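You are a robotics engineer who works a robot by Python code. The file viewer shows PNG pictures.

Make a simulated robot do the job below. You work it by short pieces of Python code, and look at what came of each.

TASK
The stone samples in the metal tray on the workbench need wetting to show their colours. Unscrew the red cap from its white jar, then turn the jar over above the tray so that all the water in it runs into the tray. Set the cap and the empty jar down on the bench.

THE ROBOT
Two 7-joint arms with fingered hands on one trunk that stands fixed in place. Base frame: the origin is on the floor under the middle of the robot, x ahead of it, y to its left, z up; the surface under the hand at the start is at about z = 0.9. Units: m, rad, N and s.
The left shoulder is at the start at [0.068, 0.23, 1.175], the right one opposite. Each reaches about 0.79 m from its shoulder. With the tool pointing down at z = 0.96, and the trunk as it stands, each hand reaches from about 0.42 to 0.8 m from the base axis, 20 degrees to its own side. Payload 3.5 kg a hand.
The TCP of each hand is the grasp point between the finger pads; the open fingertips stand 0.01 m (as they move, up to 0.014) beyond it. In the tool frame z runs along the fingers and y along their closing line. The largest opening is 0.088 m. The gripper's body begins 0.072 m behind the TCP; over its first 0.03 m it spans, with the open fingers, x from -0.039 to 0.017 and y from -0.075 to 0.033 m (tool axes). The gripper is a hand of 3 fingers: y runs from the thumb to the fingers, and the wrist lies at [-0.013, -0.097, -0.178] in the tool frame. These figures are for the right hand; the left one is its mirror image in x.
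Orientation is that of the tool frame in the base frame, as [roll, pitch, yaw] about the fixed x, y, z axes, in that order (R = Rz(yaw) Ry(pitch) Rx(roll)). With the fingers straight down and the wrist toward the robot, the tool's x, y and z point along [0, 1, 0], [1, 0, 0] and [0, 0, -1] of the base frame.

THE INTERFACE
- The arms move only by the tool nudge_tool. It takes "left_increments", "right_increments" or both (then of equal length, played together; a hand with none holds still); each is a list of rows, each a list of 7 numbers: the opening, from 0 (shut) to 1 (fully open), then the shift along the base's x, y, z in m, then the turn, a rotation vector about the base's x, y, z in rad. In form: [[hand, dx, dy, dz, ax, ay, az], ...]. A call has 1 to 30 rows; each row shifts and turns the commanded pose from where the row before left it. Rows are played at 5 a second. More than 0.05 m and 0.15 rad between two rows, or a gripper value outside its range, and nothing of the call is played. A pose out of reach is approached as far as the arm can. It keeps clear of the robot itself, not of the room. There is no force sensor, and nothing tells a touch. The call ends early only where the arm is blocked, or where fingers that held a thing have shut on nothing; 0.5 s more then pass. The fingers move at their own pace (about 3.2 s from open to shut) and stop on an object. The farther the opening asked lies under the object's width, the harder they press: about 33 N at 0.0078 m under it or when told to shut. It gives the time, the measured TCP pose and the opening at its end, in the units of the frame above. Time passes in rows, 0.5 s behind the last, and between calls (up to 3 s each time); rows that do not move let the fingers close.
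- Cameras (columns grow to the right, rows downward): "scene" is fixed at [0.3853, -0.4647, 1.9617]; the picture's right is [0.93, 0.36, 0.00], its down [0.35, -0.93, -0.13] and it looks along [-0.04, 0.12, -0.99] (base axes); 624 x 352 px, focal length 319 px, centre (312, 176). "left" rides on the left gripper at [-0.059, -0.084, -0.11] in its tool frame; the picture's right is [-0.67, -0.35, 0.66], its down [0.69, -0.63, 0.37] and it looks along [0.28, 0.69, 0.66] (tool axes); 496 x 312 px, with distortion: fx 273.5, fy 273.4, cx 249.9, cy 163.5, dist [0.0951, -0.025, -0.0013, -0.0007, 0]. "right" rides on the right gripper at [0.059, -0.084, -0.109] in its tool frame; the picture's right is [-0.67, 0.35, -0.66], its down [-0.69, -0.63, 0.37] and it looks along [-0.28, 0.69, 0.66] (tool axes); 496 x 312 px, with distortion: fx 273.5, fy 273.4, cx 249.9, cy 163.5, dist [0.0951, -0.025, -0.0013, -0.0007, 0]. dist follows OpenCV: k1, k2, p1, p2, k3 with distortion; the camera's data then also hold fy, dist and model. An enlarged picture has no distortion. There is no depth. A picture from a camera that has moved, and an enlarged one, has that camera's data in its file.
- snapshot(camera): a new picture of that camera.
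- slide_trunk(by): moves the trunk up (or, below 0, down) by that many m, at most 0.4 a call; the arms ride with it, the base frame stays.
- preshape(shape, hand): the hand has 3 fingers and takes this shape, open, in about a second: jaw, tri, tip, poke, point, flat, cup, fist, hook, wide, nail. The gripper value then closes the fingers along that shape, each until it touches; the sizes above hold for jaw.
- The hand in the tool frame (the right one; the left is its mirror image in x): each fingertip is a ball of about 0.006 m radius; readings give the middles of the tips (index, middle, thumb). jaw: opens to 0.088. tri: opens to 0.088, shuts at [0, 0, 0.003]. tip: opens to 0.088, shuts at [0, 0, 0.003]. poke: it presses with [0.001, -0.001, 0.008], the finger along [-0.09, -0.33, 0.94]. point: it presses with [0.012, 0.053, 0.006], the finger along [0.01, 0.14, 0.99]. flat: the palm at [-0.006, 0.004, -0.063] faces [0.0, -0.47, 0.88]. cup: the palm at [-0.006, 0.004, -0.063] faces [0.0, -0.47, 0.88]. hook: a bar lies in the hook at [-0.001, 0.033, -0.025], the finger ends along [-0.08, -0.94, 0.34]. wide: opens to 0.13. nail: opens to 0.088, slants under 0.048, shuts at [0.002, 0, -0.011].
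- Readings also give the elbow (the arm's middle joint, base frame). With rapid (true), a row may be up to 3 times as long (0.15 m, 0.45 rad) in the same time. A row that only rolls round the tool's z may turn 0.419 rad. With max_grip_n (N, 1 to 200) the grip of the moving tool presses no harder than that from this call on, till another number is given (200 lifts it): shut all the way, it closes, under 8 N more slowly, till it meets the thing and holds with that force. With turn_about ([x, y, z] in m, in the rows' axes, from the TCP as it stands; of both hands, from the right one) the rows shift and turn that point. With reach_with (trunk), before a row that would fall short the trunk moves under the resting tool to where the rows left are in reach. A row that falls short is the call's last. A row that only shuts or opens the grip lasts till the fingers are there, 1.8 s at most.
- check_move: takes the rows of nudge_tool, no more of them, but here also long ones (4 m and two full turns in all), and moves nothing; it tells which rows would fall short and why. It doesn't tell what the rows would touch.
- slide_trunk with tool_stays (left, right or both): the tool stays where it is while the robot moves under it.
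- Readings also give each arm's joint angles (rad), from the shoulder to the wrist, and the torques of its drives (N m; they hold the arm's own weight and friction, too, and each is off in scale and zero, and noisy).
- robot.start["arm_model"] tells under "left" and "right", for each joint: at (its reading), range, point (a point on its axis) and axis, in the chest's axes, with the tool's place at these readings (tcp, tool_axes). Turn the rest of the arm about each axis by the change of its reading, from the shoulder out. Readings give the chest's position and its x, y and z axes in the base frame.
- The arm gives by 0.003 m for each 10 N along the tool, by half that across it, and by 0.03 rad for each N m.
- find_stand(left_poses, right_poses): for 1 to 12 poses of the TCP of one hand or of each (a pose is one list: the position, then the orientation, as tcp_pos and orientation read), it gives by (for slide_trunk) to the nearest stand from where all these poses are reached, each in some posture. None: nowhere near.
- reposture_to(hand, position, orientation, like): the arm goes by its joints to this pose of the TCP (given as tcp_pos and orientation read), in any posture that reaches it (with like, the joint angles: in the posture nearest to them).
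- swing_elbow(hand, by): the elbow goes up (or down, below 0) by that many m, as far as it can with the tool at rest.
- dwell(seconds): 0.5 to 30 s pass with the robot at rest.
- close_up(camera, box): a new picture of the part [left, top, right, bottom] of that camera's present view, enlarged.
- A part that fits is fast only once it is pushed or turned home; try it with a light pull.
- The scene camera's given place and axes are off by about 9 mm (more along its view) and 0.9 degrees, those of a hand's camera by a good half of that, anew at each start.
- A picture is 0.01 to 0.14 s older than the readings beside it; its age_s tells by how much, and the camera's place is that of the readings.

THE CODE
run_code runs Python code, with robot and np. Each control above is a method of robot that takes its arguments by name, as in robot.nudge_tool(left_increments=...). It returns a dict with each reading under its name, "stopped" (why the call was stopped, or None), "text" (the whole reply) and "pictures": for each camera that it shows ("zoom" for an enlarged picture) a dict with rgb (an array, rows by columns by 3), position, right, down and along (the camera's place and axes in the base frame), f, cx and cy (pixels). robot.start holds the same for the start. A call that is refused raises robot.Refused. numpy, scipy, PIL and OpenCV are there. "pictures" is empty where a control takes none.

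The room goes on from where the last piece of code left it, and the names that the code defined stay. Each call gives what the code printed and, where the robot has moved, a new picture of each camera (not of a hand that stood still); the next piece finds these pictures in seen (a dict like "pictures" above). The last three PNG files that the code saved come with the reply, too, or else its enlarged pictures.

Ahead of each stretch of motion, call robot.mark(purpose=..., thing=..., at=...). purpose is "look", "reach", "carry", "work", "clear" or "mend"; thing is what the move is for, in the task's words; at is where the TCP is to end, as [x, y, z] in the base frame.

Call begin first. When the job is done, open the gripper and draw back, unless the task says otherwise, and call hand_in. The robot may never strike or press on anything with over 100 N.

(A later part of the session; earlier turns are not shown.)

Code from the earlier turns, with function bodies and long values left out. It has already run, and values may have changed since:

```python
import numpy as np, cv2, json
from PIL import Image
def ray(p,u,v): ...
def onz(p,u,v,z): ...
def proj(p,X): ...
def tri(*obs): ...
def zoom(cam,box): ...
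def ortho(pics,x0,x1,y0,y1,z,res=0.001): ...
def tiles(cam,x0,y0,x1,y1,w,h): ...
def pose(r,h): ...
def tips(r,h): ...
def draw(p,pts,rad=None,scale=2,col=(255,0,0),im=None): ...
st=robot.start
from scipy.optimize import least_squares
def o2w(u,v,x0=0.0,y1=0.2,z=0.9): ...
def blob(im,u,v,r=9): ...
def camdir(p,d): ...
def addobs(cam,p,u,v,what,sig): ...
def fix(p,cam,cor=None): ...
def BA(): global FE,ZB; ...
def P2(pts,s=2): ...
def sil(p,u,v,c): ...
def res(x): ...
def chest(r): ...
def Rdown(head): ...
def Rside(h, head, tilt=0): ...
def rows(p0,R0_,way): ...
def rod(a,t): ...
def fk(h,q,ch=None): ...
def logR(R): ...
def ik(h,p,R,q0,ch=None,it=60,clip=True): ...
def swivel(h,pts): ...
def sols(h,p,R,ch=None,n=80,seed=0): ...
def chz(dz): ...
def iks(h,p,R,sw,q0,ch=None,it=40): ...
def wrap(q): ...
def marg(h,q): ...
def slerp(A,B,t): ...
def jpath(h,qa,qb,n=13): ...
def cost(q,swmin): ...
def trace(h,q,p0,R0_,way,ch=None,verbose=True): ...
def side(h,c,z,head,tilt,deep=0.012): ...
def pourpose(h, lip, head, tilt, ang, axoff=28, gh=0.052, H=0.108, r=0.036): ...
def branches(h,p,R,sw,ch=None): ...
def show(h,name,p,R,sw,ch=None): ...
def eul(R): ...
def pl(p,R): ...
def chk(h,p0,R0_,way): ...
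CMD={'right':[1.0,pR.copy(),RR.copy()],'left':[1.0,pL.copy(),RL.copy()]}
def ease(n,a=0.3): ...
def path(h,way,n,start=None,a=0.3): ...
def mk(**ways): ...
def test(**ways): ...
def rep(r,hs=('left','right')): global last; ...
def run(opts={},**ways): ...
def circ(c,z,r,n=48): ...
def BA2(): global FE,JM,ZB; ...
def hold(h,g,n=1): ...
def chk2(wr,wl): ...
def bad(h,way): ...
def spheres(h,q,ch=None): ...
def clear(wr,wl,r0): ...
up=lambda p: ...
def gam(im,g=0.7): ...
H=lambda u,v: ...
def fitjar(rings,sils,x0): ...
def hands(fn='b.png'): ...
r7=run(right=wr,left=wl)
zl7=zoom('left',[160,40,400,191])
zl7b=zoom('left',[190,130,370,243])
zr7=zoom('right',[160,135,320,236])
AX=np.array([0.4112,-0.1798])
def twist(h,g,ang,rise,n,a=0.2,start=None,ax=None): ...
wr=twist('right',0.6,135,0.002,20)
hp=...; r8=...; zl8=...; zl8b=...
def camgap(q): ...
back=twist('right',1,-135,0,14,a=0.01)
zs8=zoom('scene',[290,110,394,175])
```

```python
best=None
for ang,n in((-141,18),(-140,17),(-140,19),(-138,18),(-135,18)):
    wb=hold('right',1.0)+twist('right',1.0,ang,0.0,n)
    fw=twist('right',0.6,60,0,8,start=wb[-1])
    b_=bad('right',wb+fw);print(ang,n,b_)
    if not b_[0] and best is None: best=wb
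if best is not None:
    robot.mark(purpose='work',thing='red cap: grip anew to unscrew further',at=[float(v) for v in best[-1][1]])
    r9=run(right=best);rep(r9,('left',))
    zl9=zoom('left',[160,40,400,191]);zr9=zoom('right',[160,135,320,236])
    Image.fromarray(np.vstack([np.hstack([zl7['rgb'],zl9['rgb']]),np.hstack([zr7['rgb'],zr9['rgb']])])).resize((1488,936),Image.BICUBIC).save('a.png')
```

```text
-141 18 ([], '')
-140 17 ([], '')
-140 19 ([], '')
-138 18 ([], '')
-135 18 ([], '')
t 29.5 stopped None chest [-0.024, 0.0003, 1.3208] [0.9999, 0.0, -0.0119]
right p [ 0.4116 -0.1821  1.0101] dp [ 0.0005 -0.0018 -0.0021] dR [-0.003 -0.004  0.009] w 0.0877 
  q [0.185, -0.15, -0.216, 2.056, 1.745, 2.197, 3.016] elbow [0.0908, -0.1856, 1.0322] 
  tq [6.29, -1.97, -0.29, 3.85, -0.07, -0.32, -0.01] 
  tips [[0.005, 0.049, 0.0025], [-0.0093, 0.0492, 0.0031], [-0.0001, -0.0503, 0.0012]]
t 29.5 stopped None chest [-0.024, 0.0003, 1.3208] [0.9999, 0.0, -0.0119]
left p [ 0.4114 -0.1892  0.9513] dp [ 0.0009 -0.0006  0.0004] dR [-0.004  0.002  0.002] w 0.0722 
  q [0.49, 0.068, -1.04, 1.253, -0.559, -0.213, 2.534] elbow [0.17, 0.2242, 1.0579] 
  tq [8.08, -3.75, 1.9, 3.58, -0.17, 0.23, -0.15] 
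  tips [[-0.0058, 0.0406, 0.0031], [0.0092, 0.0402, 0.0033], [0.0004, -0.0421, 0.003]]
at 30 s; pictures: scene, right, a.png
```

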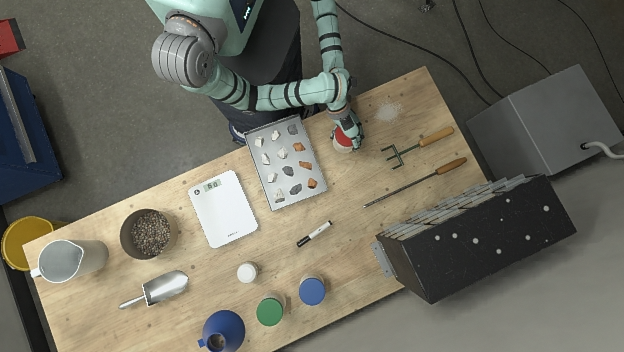

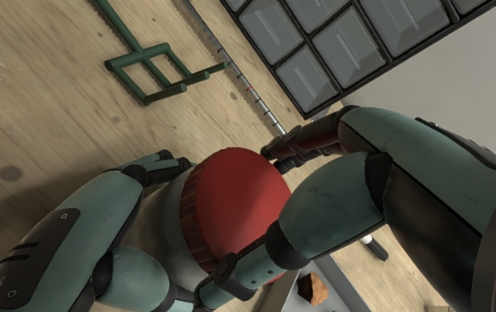

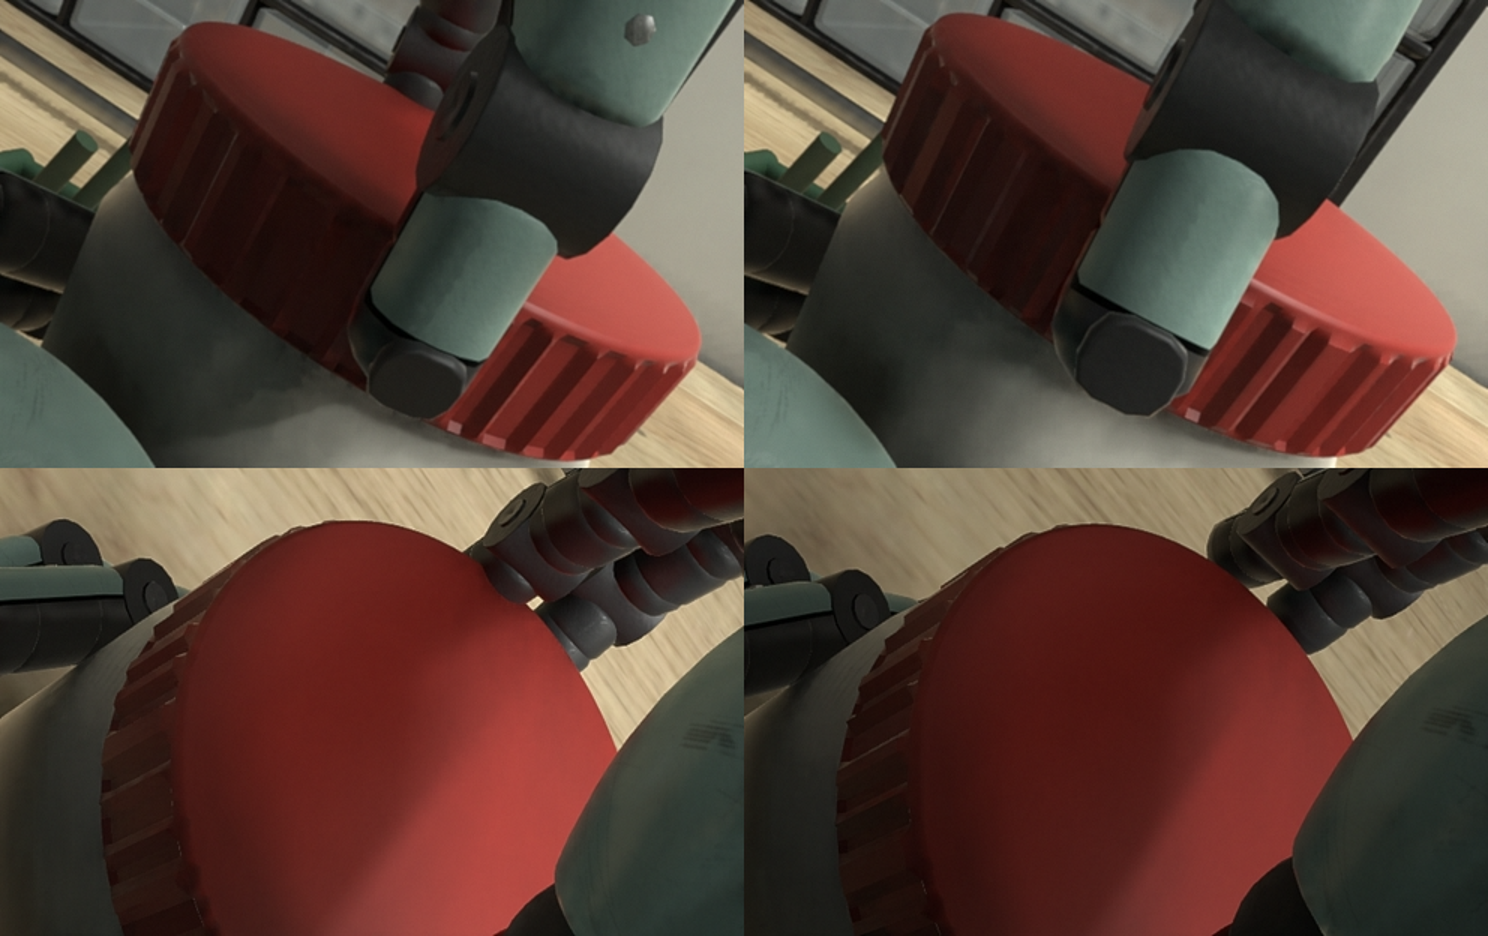

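```python
CMD['right'][1]=pose(r9,'right')[0]
AX=np.array([0.4116,-0.1802])
s0=(0.6,np.array([0.4112,-0.1805,1.0118]),CMD['right'][2])
wr=[(0.9,s0[1],s0[2]),s0]+twist('right',0.6,141,0.0028,21,start=s0)
if test(right=wr):
    robot.mark(purpose='work',thing='red cap: unscrew it',at=[float(v) for v in wr[-1][1]])
    r10=run(right=wr);rep(r10,('left',))
    zl10=zoom('left',[160,40,400,191]);zl10b=zoom('left',[190,130,370,243])
    Image.fromarray(np.vstack([np.hstack([zl8['rgb'],zl10['rgb']]),np.hstack([zl8b['rgb'],zl10b['rgb']]),np.hstack([hp(zl8b),hp(zl10b)])])).resize((1488,1404),Image.BICUBIC).save('a.png')
```

```text
right_increments 23 max step 0.0024 0.137
every row is in reach
t 35.3 stopped None chest [-0.0236, -0.0006, 1.3205] [0.9999, 0.0, -0.0123]
right p [ 0.411  -0.1812  1.0153] dp [-0.0011 -0.001   0.0007] dR [ 0.004 -0.001  0.008] w 0.0686 
  q [0.483, 0.232, 0.047, 1.642, 2.883, 2.815, 0.574] elbow [0.1846, -0.2942, 1.0729] 
  tq [11.8, 2.04, 0.91, 3.7, 0.32, 0.23, -0.24] 
  tips [[0.0078, 0.0401, 0.0043], [-0.008, 0.0402, 0.0029], [-0.0001, -0.0402, 0.0027]]
t 35.3 stopped None chest [-0.0236, -0.0006, 1.3205] [0.9999, 0.0, -0.0123]
left p [ 0.4118 -0.1892  0.9512] dp [ 0.0013 -0.0006  0.0003] dR [-0.005  0.005  0.001] w 0.0716 
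  q [0.494, 0.073, -1.045, 1.257, -0.55, -0.216, 2.538] elbow [0.1696, 0.2234, 1.0593] 
  tq [8.56, -4.09, 0.82, 4.16, -0.24, 0.62, -0.27] 
  tips [[-0.0058, 0.0406, 0.0031], [0.0093, 0.0411, 0.004], [0.0004, -0.0421, 0.003]]
at 35 s; pictures: scene, right, a.png
```

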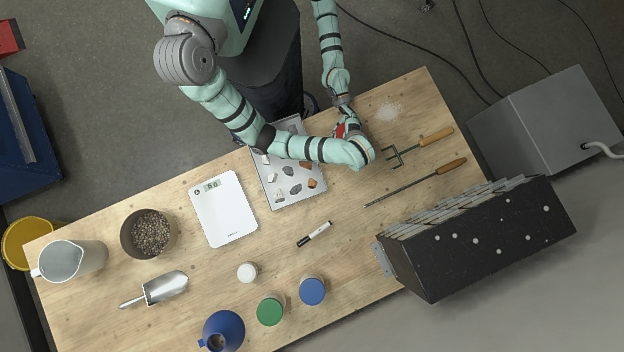

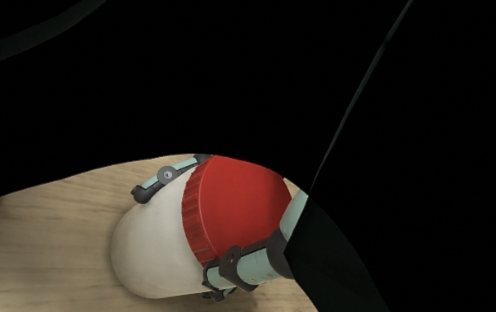

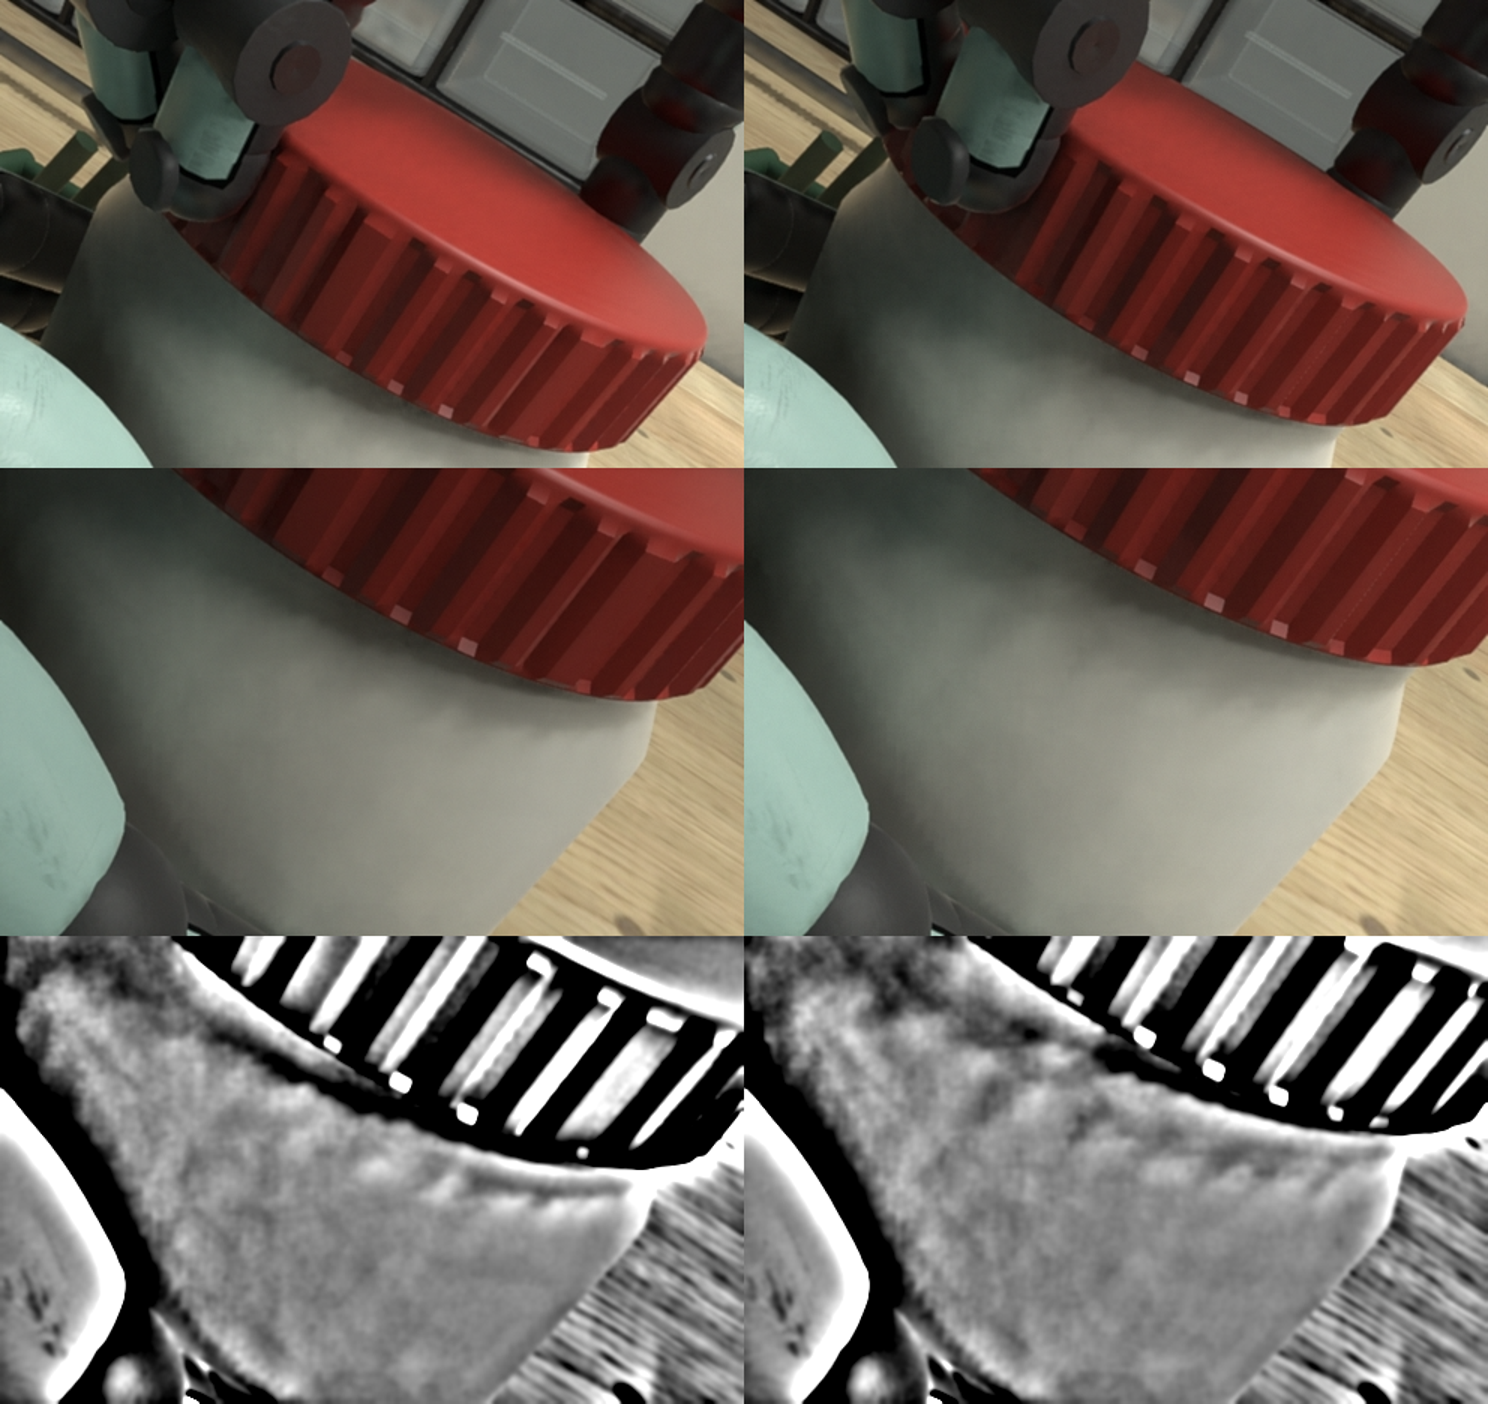

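```python
CMD['right'][1]=pose(r10,'right')[0]
wr=path('right',[(0.6,CMD['right'][1]+[0,0,0.0035],CMD['right'][2])],2)
if test(right=wr):
    robot.mark(purpose='work',thing='red cap: light pull to try if it is free',at=[float(v) for v in wr[-1][1]])
    r11=run(right=wr);rep(r11,('left',))
    zl11=zoom('left',[160,40,400,191]);zl11b=zoom('left',[190,130,370,243])
    Image.fromarray(np.vstack([np.hstack([zl10['rgb'],zl11['rgb']]),np.hstack([zl10b['rgb'],zl11b['rgb']])])).resize((1488,936),Image.BICUBIC).save('a.png')
```

```text
right_increments 2 max step 0.0018 0.0
every row is in reach
t 35.8 stopped None chest [-0.0234, -0.0004, 1.3205] [0.9999, 0.0, -0.0125]
right p [ 0.4124 -0.1815  1.0193] dp [ 0.0014 -0.0003  0.0005] dR [ 0.002 -0.002  0.01 ] w 0.0695 
  q [0.489, 0.237, 0.044, 1.646, 2.883, 2.824, 0.576] elbow [0.1848, -0.2963, 1.0786] 
  tq [12.27, 2.13, 1.33, 3.99, 0.38, 0.42, -0.17] 
  tips [[0.0078, 0.0401, 0.0043], [-0.008, 0.0402, 0.0029], [0.0007, -0.0398, 0.0033]]
t 35.8 stopped None chest [-0.0234, -0.0004, 1.3205] [0.9999, 0.0, -0.0125]
left p [ 0.412  -0.1891  0.9512] dp [ 0.0015 -0.0005  0.0003] dR [-0.005  0.005 -0.001] w 0.0716 
  q [0.496, 0.073, -1.047, 1.257, -0.548, -0.216, 2.538] elbow [0.1696, 0.2234, 1.0593] 
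  tq [7.48, -4.15, 0.77, 4.04, -0.23, 0.61, -0.24] 
  tips [[-0.0058, 0.0406, 0.0031], [0.0093, 0.0411, 0.004], [0.0004, -0.0421, 0.003]]
at 36 s; pictures: scene, a.png
```

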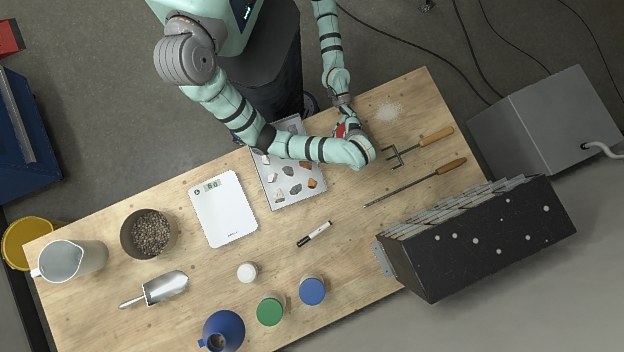

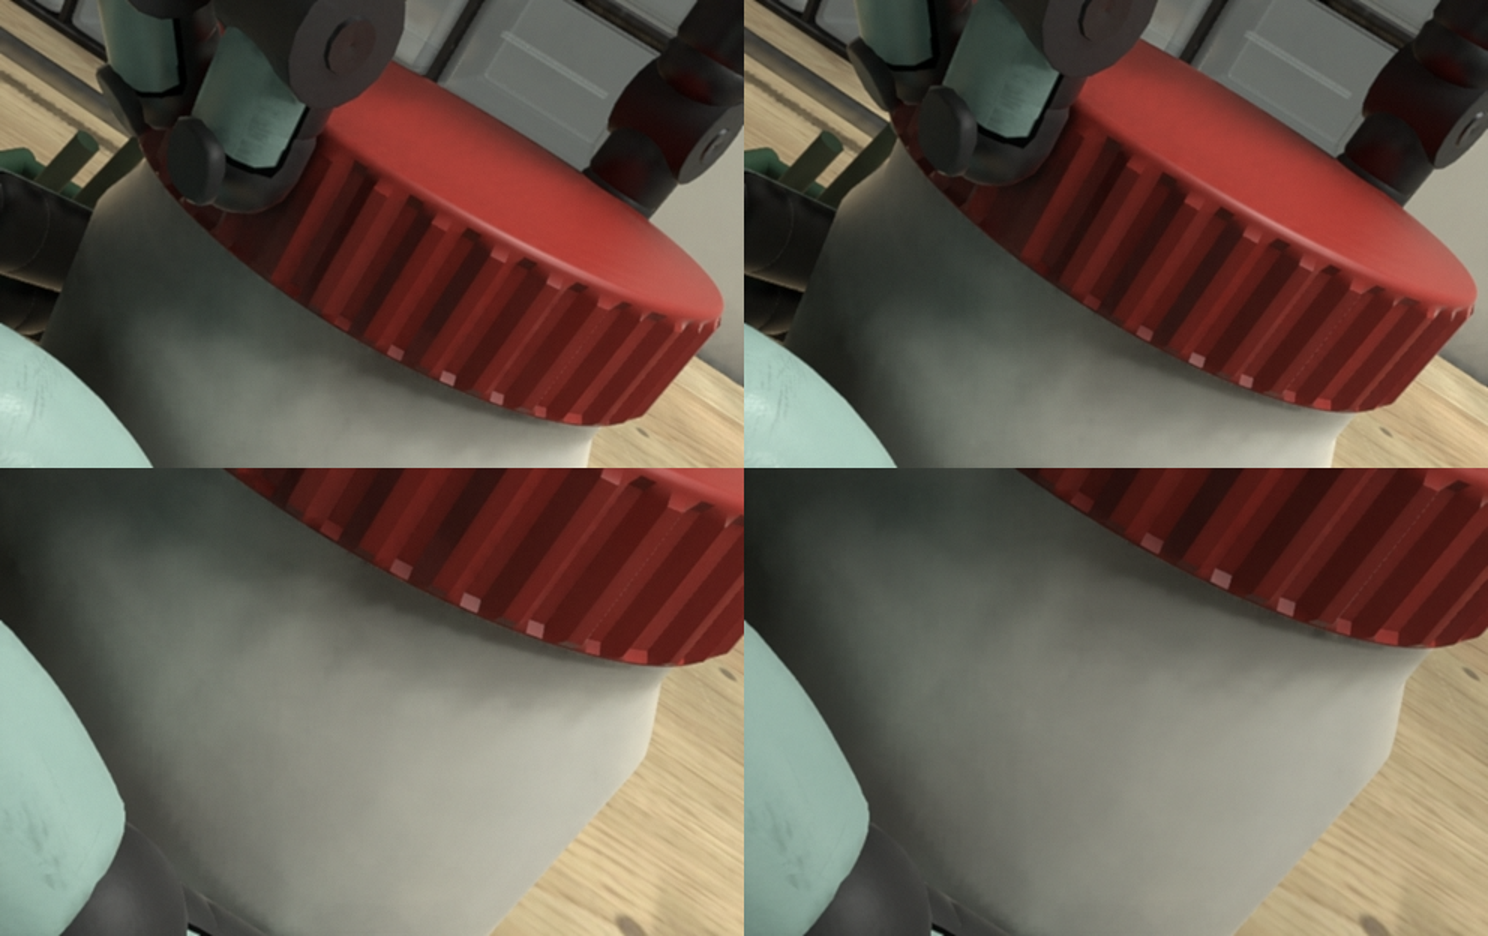

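```python
CMD['right'][1]=pose(r11,'right')[0];p0=CMD['right'][1];R0r=CMD['right'][2]
for lift in(0.01,0.016,0.022): print(lift,bad('right',path('right',[(0.6,p0+[0,0,lift],R0r)],4)))
wr=path('right',[(0.6,p0+[0,0.0005,0.018],R0r)],4)
if not test(right=wr):
    wr=[(0.6,p0+[0,0.0005,z_],rod([0,0,1.],np.radians(-a_))@R0r) for z_,a_ in((0.004,0),(0.009,1.5),(0.014,4),(0.018,6))]
if test(right=wr):
    robot.mark(purpose='carry',thing='red cap',at=[0.49,-0.29,0.911])
    r12=run(right=wr);rep(r12,('left',))
    R12,L12=hands()
```

```text
0.01 ([], '')
0.016 ([3], '(row 3: joint 5, 6 at its end (1 is at the shoulder); short by 0.005 m and 0.0 rad; anothe')
0.022 ([3], '(row 3: joint 5, 6 at its end (1 is at the shoulder); short by 0.009 m and 0.0 rad; anothe')
right_increments 4 max step 0.0056 0.0
right hand would fall short: row 3 (row 3: joint 5, 6 at its end (1 is at the shoulder); short by 0.007 m and 0.0 rad; another posture of the arm reaches the last pose; with reach_with the robot looks for a place from which the rows are in reach)
right_increments 4 max step 0.005 0.044
every row is in reach
t 37.1 stopped None chest [-0.0234, -0.0002, 1.3205] [0.9999, 0.0, -0.0124]
right p [ 0.4131 -0.1781  1.0363] dp [ 0.0007  0.0029 -0.001 ] dR [ 0.007 -0.003  0.013] w 0.0695 
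  q [0.489, 0.218, 0.08, 1.714, 2.834, 2.859, 0.656] elbow [0.187, -0.2916, 1.0752] 
  tq [10.51, 1.97, 0.93, 3.49, 0.22, 0.51, -0.07] 
  tips [[0.0066, 0.0392, 0.0033], [-0.0091, 0.04, 0.0033], [0.0, -0.0397, 0.0032]]
t 37.1 stopped None chest [-0.0234, -0.0002, 1.3205] [0.9999, 0.0, -0.0124]
left p [ 0.4112 -0.1897  0.9515] dp [ 0.0007 -0.0011  0.0006] dR [-0.005  0.004 -0.001] w 0.0716 
  q [0.492, 0.072, -1.045, 1.258, -0.553, -0.216, 2.536] elbow [0.1669, 0.223, 1.0607] 
  tq [8.35, -2.77, 1.44, 3.23, -0.09, -0.01, -0.17] 
  tips [[-0.0058, 0.0406, 0.0031], [0.0093, 0.0411, 0.004], [0.0008, -0.0419, 0.0033]]
at 37 s; pictures: scene, right, b.png
```

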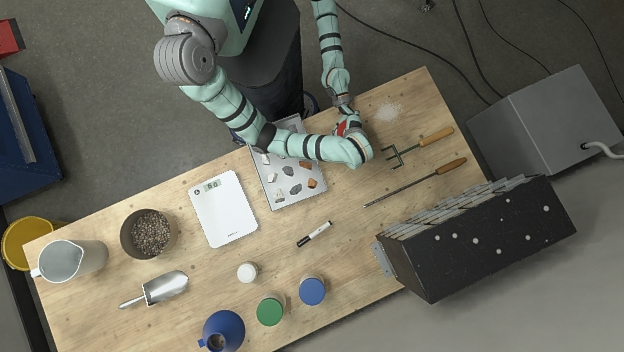

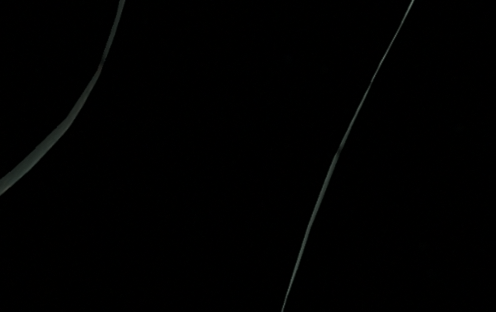

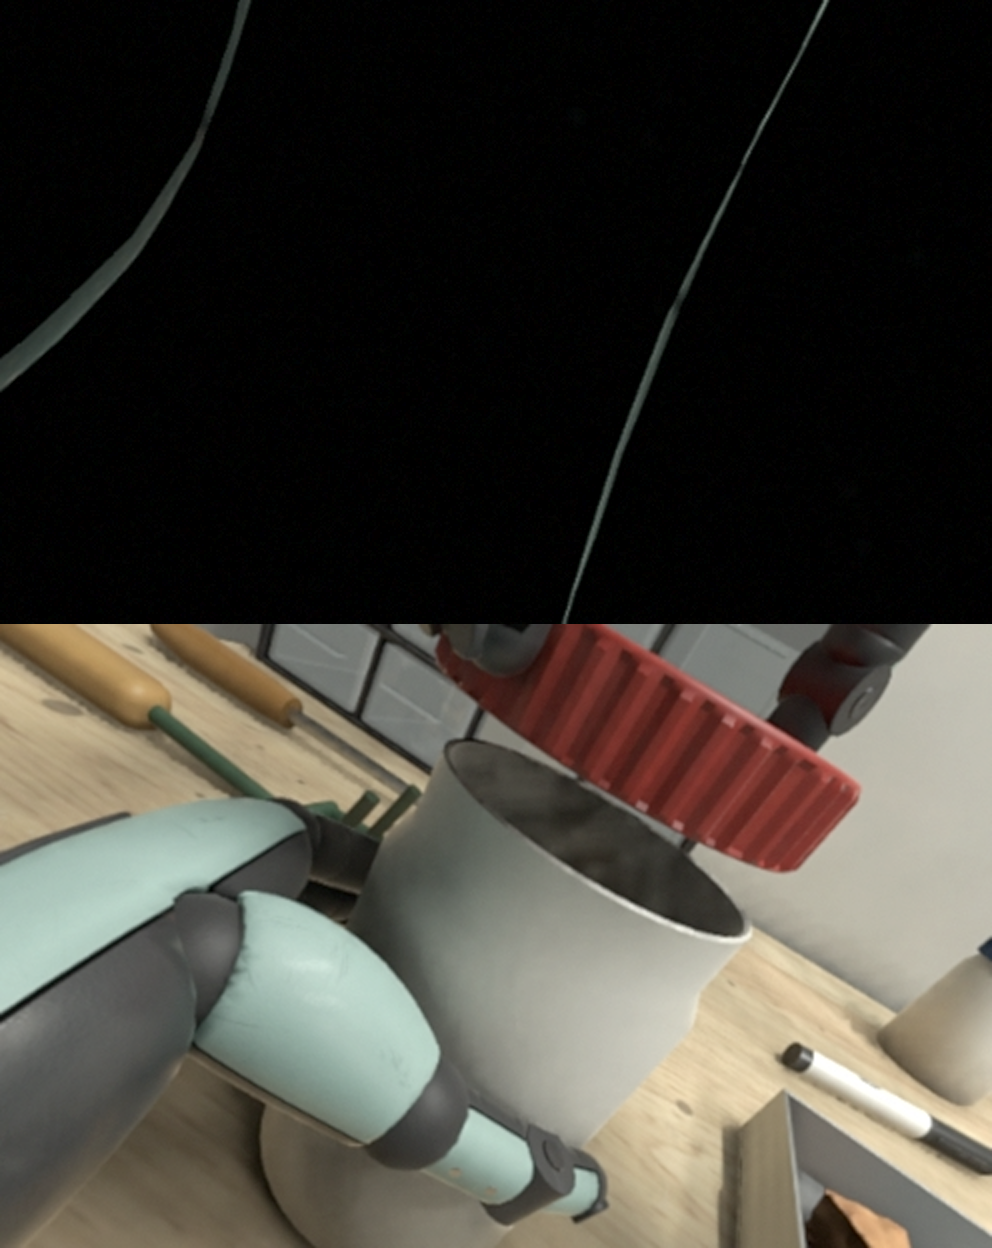

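```python
CMD['right'][1]=pose(r12,'right')[0]
CP=np.array([0.49,-0.292])
wr=path('right',[(0.6,[0.445,-0.222,1.039],Rdown(72)),(0.6,[0.48,-0.275,1.015],Rdown(45)),(0.6,np.r_[CP,0.955],Rdown(22)),(0.6,np.r_[CP,0.918],Rdown(15))],15)
clear(wr,hold('left',0.42,len(wr)),r12)
if test(right=wr):
    r13=run(right=wr)
    zs13=zoom('scene',[300,115,404,174]);Image.fromarray(draw(zs13,[[0,0,0]])).save('a.png')
    R13,L13=hands()
```

```text
0 gap 0.036 (0, 8) low R 1.028 low L 0.934 1 R [ 0.415 -0.18   1.037] L [ 0.41  -0.189  0.951]
1 gap 0.039 (1, 6) low R 1.029 low L 0.934 1 R [ 0.419 -0.186  1.038] L [ 0.41  -0.189  0.951]
2 gap 0.041 (1, 6) low R 1.027 low L 0.934 1 R [ 0.426 -0.195  1.038] L [ 0.41  -0.189  0.951]
3 gap 0.045 (0, 6) low R 1.025 low L 0.934 1 R [ 0.434 -0.207  1.039] L [ 0.41  -0.189  0.951]
4 gap 0.053 (0, 3) low R 1.024 low L 0.934 1 R [ 0.443 -0.219  1.039] L [ 0.41  -0.189  0.951]
5 gap 0.056 (0, 3) low R 1.024 low L 0.934 1 R [ 0.453 -0.233  1.038] L [ 0.41  -0.189  0.951]
6 gap 0.062 (0, 3) low R 1.024 low L 0.934 1 R [ 0.463 -0.249  1.032] L [ 0.41  -0.189  0.951]
7 gap 0.069 (0, 0) low R 1.017 low L 0.934 1 R [ 0.473 -0.264  1.025] L [ 0.41  -0.189  0.951]
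8 gap 0.075 (0, 0) low R 1.008 low L 0.934 1 R [ 0.48  -0.274  1.016] L [ 0.41  -0.189  0.951]
9 gap 0.079 (0, 0) low R 0.996 low L 0.934 1 R [ 0.484 -0.282  1.004] L [ 0.41  -0.189  0.951]
10 gap 0.084 (17, 11) low R 0.979 low L 0.934 1 R [ 0.488 -0.288  0.987] L [ 0.41  -0.189  0.951]
11 gap 0.074 (17, 11) low R 0.958 low L 0.934 1 R [ 0.49  -0.292  0.966] L [ 0.41  -0.189  0.951]
12 gap 0.068 (17, 11) low R 0.937 low L 0.934 1 R [ 0.49  -0.292  0.945] L [ 0.41  -0.189  0.951]
13 gap 0.065 (17, 11) low R 0.917 low L 0.934 1 R [ 0.49  -0.292  0.925] L [ 0.41  -0.189  0.951]
14 gap 0.064 (17, 11) low R 0.91 low L 0.934 1 R [ 0.49  -0.292  0.918] L [ 0.41  -0.189  0.951]
right_increments 15 max step 0.0211 0.122
every row is in reach
t 40.4 stopped None chest [-0.0255, 0.0003, 1.3203] [0.9999, 0.0, -0.0123]
right p [ 0.4891 -0.2933  0.9188] dp [-0.0009 -0.0013  0.0008] dR [ 0.002 -0.     0.007] w 0.0695 
  q [0.414, -0.187, 0.651, 1.614, 2.754, 1.634, 1.848] elbow [0.1509, -0.1904, 1.0546] 
  tq [8.98, 1.37, -1.61, 4.5, 0.23, -0.02, -0.03] 
  tips [[0.0051, 0.0409, 0.0045], [-0.0091, 0.04, 0.0033], [0.0002, -0.0402, 0.0029]]
at 40 s; pictures: scene, right, a.png, b.png
```

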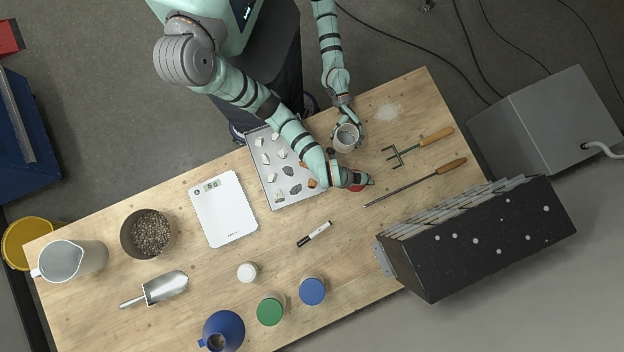

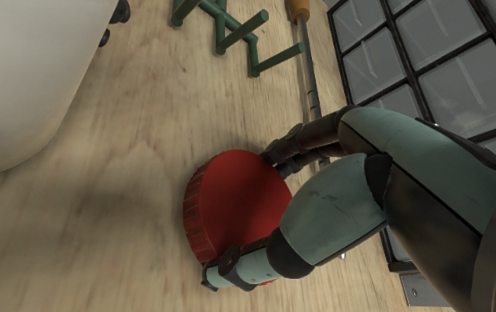

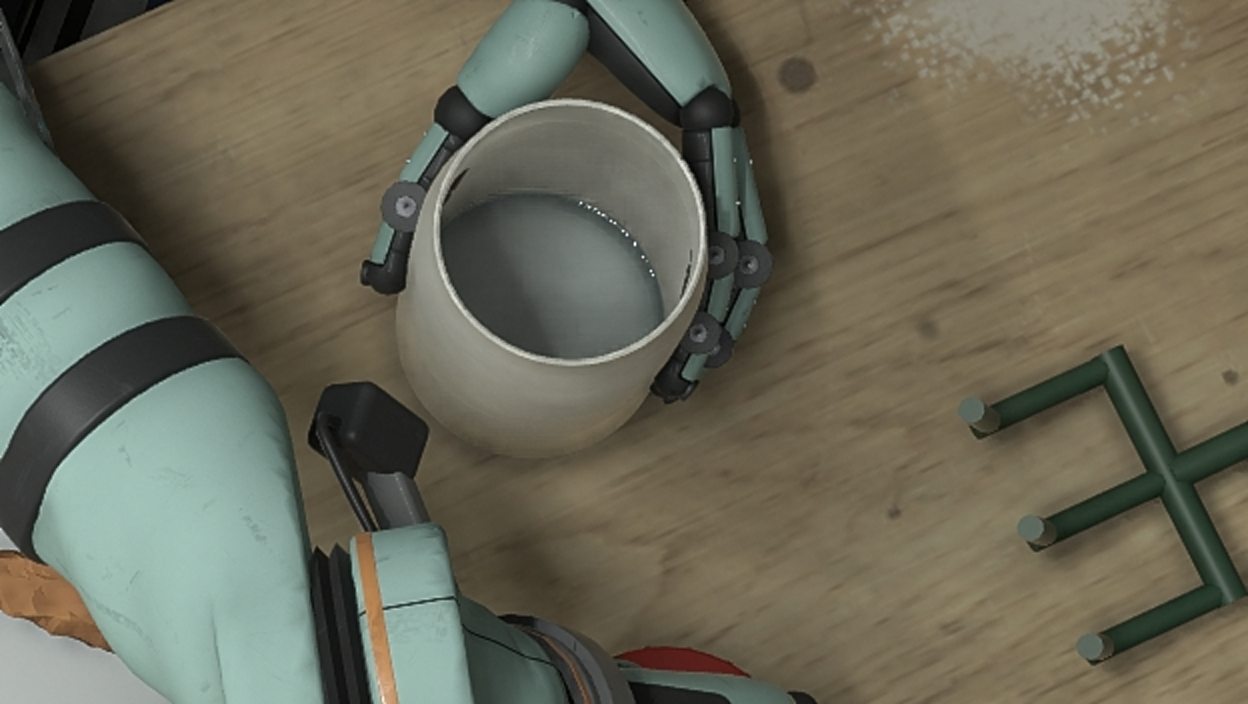

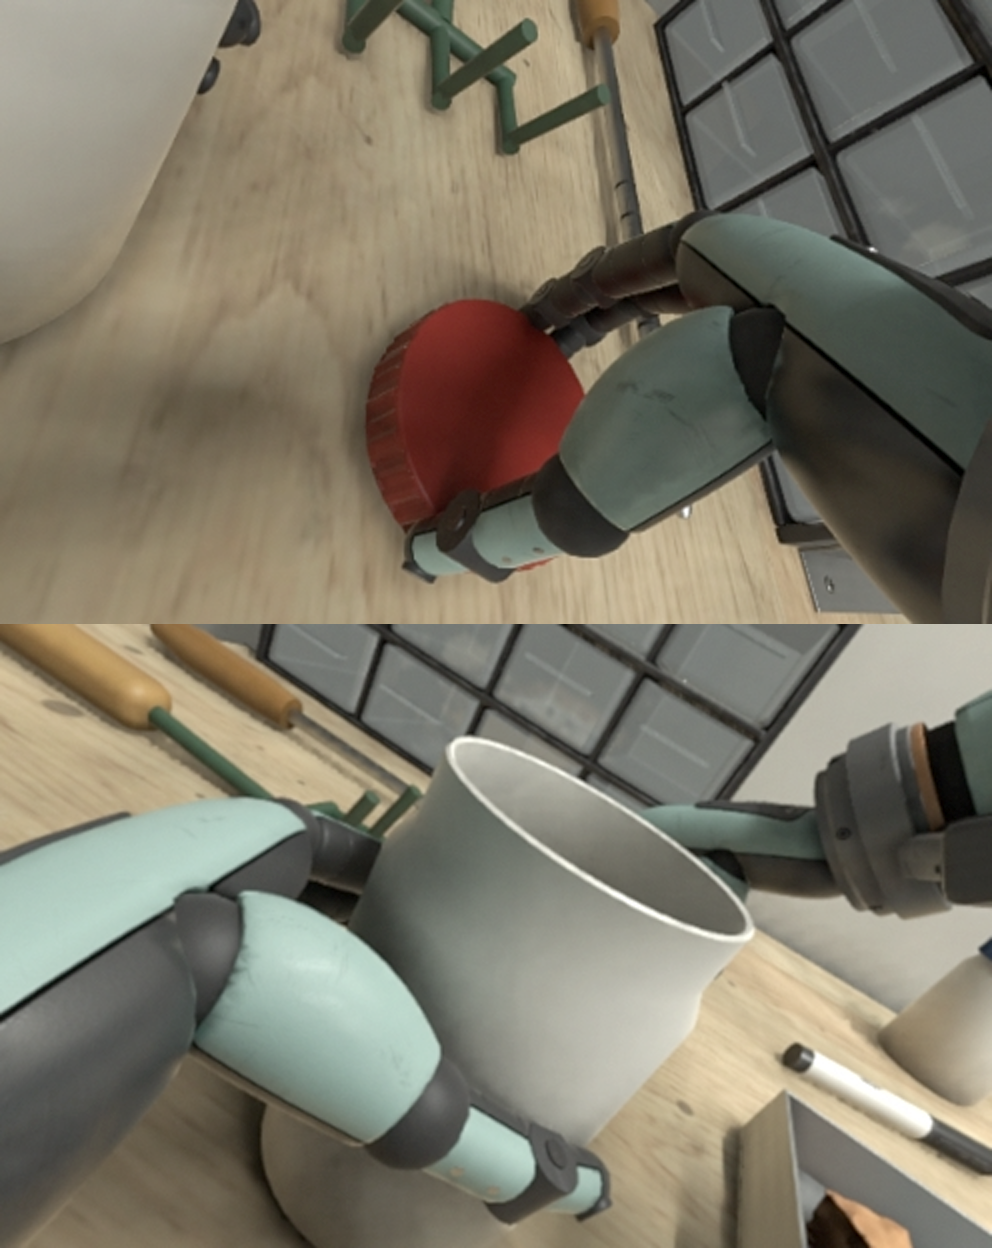

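```python
f13=fix(R13,'right')
c13=fitjar([(f13,'top',P2([(470,299),(520,312),(562,357),(400,390),(410,342),(408,455),(425,495)])),(f13,'capb',P2([(366,425),(377,480),(400,524),(372,378)]))],[],[0.49,-0.29,0.924,0,0])
print('cap bottom above bench',c13[2]-(JM[2]-JM[3])-ZB)
fs=fix(zs13,'scene');fl=fix(L13,'left')
RIM=[(fs,P2([(570,99),(433,225),(707,240),(573,365),(470,137),(670,324)])),(fl,P2([(470,737-624),(447,752-624),(752,928-624),(720,941-624),(600,790-624),(550,858-624),(640,912-624),(700,860-624)]))]
def fitring(obs,x0):
    def res(x):
        c_=x[:3];ax=np.array([x[3],x[4],1]);ax/=np.linalg.norm(ax);r=[]
        e1=np.cross(ax,[1,0,0]);e1/=np.linalg.norm(e1);e2=np.cross(ax,e1);t=np.linspace(0,2*np.pi,3000)[:,None];C=c_+x[5]*(np.cos(t)*e1+np.sin(t)*e2)
        for p,pts in obs:
            for u,v in pts:
                o,d=ray(p,u,v);X=o+d*((c_-o)@ax)/(d@ax);r.append(np.linalg.norm(np.cross(C-o,d),axis=1).min()*np.sign(np.linalg.norm(X-c_)-x[5]))
        return np.array(r)*1000
    s=least_squares(res,x0,x_scale=0.01);print(s.x,np.sqrt((s.fun**2).mean()));return s.x
MO=fitring(RIM,[0.411,-0.18,1.013,0,0,0.036])
for z_ in np.arange(0.905,0.96,0.01): print(round(z_,3),[round(float(np.linalg.norm(onz(fs,u,v,z_)[:2]-MO[:2])),4) for u,v in P2([(540,193),(620,228),(660,300),(460,213)])])
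CMD['right'][1]=pose(r13,'right')[0]
for pk,hd in(([0.30,-0.60,1.07],-10),([0.22,-0.62,1.06],-30),([0.25,-0.58,1.05],0)):
    way=[(1,np.r_[CP,0.96],Rdown(15)),(1,[0.43,-0.43,1.04],Rdown(5)),(1,pk,Rdown(hd))]
    _=trace('right',np.array(r13['right_joint angles']),CMD['right'][1],CMD['right'][2],way);print(bad('right',way))
```

```text
top [ 0.4937 -0.2925  0.9224] tilt [ 0.0286 -0.0205] rms 0.18
cap bottom above bench 0.0059625781303564995
[ 0.4135 -0.18    1.0124 -0.0227 -0.0233  0.0357] 0.8576908569654804
0.905 [0.0393, 0.0394, 0.0388, 0.0383]
0.915 [0.0364, 0.0365, 0.037, 0.0365]
0.925 [0.0336, 0.0336, 0.0352, 0.0349]
0.935 [0.0308, 0.0308, 0.0337, 0.0334]
0.945 [0.028, 0.028, 0.0323, 0.0321]
0.955 [0.0253, 0.0253, 0.0311, 0.031]
[ 0.42 -0.15  0.6   1.73  2.67  1.81  1.85] sw -20 err 0.0 elb [ 0.16 -0.2   1.05] wr [ 0.4  -0.33  1.14]
[0.37 0.18 0.72 1.9  2.7  2.21 1.78] sw -5 err 0.0 elb [ 0.15 -0.3   1.06] wr [ 0.33 -0.45  1.22]
[0.2  0.48 1.09 1.83 2.84 2.34 1.67] sw 3 err 0.0 elb [ 0.09 -0.4   1.07] wr [ 0.2  -0.59  1.25]
([], '')
[ 0.42 -0.15  0.6   1.73  2.67  1.81  1.85] sw -20 err 0.0 elb [ 0.16 -0.2   1.05] wr [ 0.4  -0.33  1.14]
[0.37 0.18 0.72 1.9  2.7  2.21 1.78] sw -5 err 0.0 elb [ 0.15 -0.3   1.06] wr [ 0.33 -0.45  1.22]
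[0.09 0.38 1.25 2.   2.75 2.31 1.83] sw 2 err 0.0 elb [ 0.05 -0.38  1.05] wr [ 0.13 -0.58  1.24]
([], '')
[ 0.42 -0.15  0.6   1.73  2.67  1.81  1.85] sw -20 err 0.0 elb [ 0.16 -0.2   1.05] wr [ 0.4  -0.33  1.14]
[0.37 0.18 0.72 1.9  2.7  2.21 1.78] sw -5 err 0.0 elb [ 0.15 -0.3   1.06] wr [ 0.33 -0.45  1.22]
[0.11 0.41 1.2  1.9  2.84 2.52 1.34] sw 3 err 0.0 elb [ 0.06 -0.38  1.06] wr [ 0.15 -0.59  1.23]
([], '')
at 40 s; pictures: scene
```

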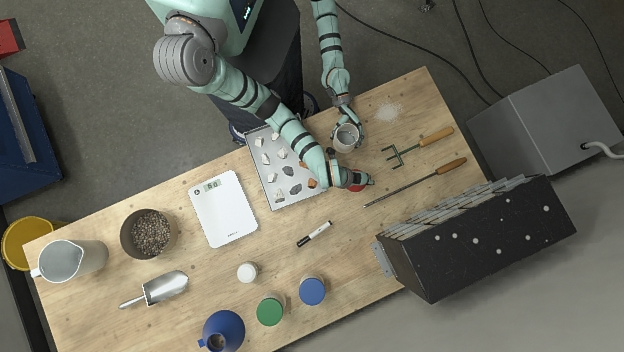

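```python
p0=CMD['right'][1].copy();pd=p0+[0,0,-0.0063]
wr=path('right',[(0.6,pd,CMD['right'][2])],2)
robot.mark(purpose='carry',thing='red cap',at=[float(v) for v in pd])
r14=run(right=wr)
CMD['right'][1]=pose(r14,'right')[0]
if abs(CMD['right'][1][2]-pd[2])<0.003:
    PK=[0.28,-0.60,1.07]
    wr=hold('right',1.0)+path('right',[(1,np.r_[CMD['right'][1][:2],0.945],Rdown(15)),(1,[0.44,-0.40,1.03],Rdown(5)),(1,PK,Rdown(-15))],14)
    if test(right=wr):
        robot.mark(purpose='clear',thing='red cap',at=PK)
        r15=run(right=wr);rep(r15,('left',))
        zs15=zoom('scene',[230,100,410,215]);Image.fromarray(draw(zs15,[[0,0,0]])).save('a.png')
```

```text
t 41.1 stopped None chest [-0.026, -0.001, 1.3206] [0.9999, 0.0, -0.0118]
right p [ 0.4898 -0.2939  0.9141] dp [ 0.0007 -0.0006  0.0016] dR [ 0.002 -0.003  0.01 ] w 0.0695 
  q [0.386, -0.152, 0.602, 1.599, 2.8, 1.604, 1.894] elbow [0.1468, -0.2013, 1.0504] 
  tq [7.61, 1.5, -1.33, 3.5, -0.02, -0.06, -0.07] 
  tips [[0.0051, 0.0409, 0.0045], [-0.0091, 0.04, 0.0033], [0.0002, -0.0402, 0.0029]]
right_increments 15 max step 0.0471 0.053
every row is in reach
t 46.6 stopped None chest [-0.0262, -0.0016, 1.3219] [0.9999, 0.0, -0.0119]
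right p [ 0.2797 -0.5986  1.067 ] dp [-0.0003  0.0014 -0.003 ] dR [-0.002  0.001  0.007] w 0.0852 
  q [0.278, 0.389, 1.201, 1.901, 2.615, 2.452, 1.515] elbow [0.1086, -0.3749, 1.0655] 
  tq [4.59, 8.09, -0.21, 3.77, 0.22, 0.09, -0.11] 
  tips [[0.0057, 0.0489, 0.0023], [-0.0094, 0.051, 0.0024], [-0.0004, -0.0502, 0.0015]]
t 46.6 stopped None chest [-0.0262, -0.0016, 1.3219] [0.9999, 0.0, -0.0119]
left p [ 0.4111 -0.1908  0.9516] dp [ 0.0006 -0.0022  0.0007] dR [-0.003  0.002  0.001] w 0.0729 
  q [0.49, 0.072, -1.042, 1.257, -0.557, -0.213, 2.534] elbow [0.1659, 0.2239, 1.0595] 
  tq [9.28, -2.28, 2.0, 3.64, -0.06, -0.02, -0.1] 
  tips [[-0.0044, 0.0417, 0.0024], [0.0094, 0.0412, 0.0048], [0.0003, -0.0422, 0.0032]]
at 47 s; pictures: scene, right, a.png
```

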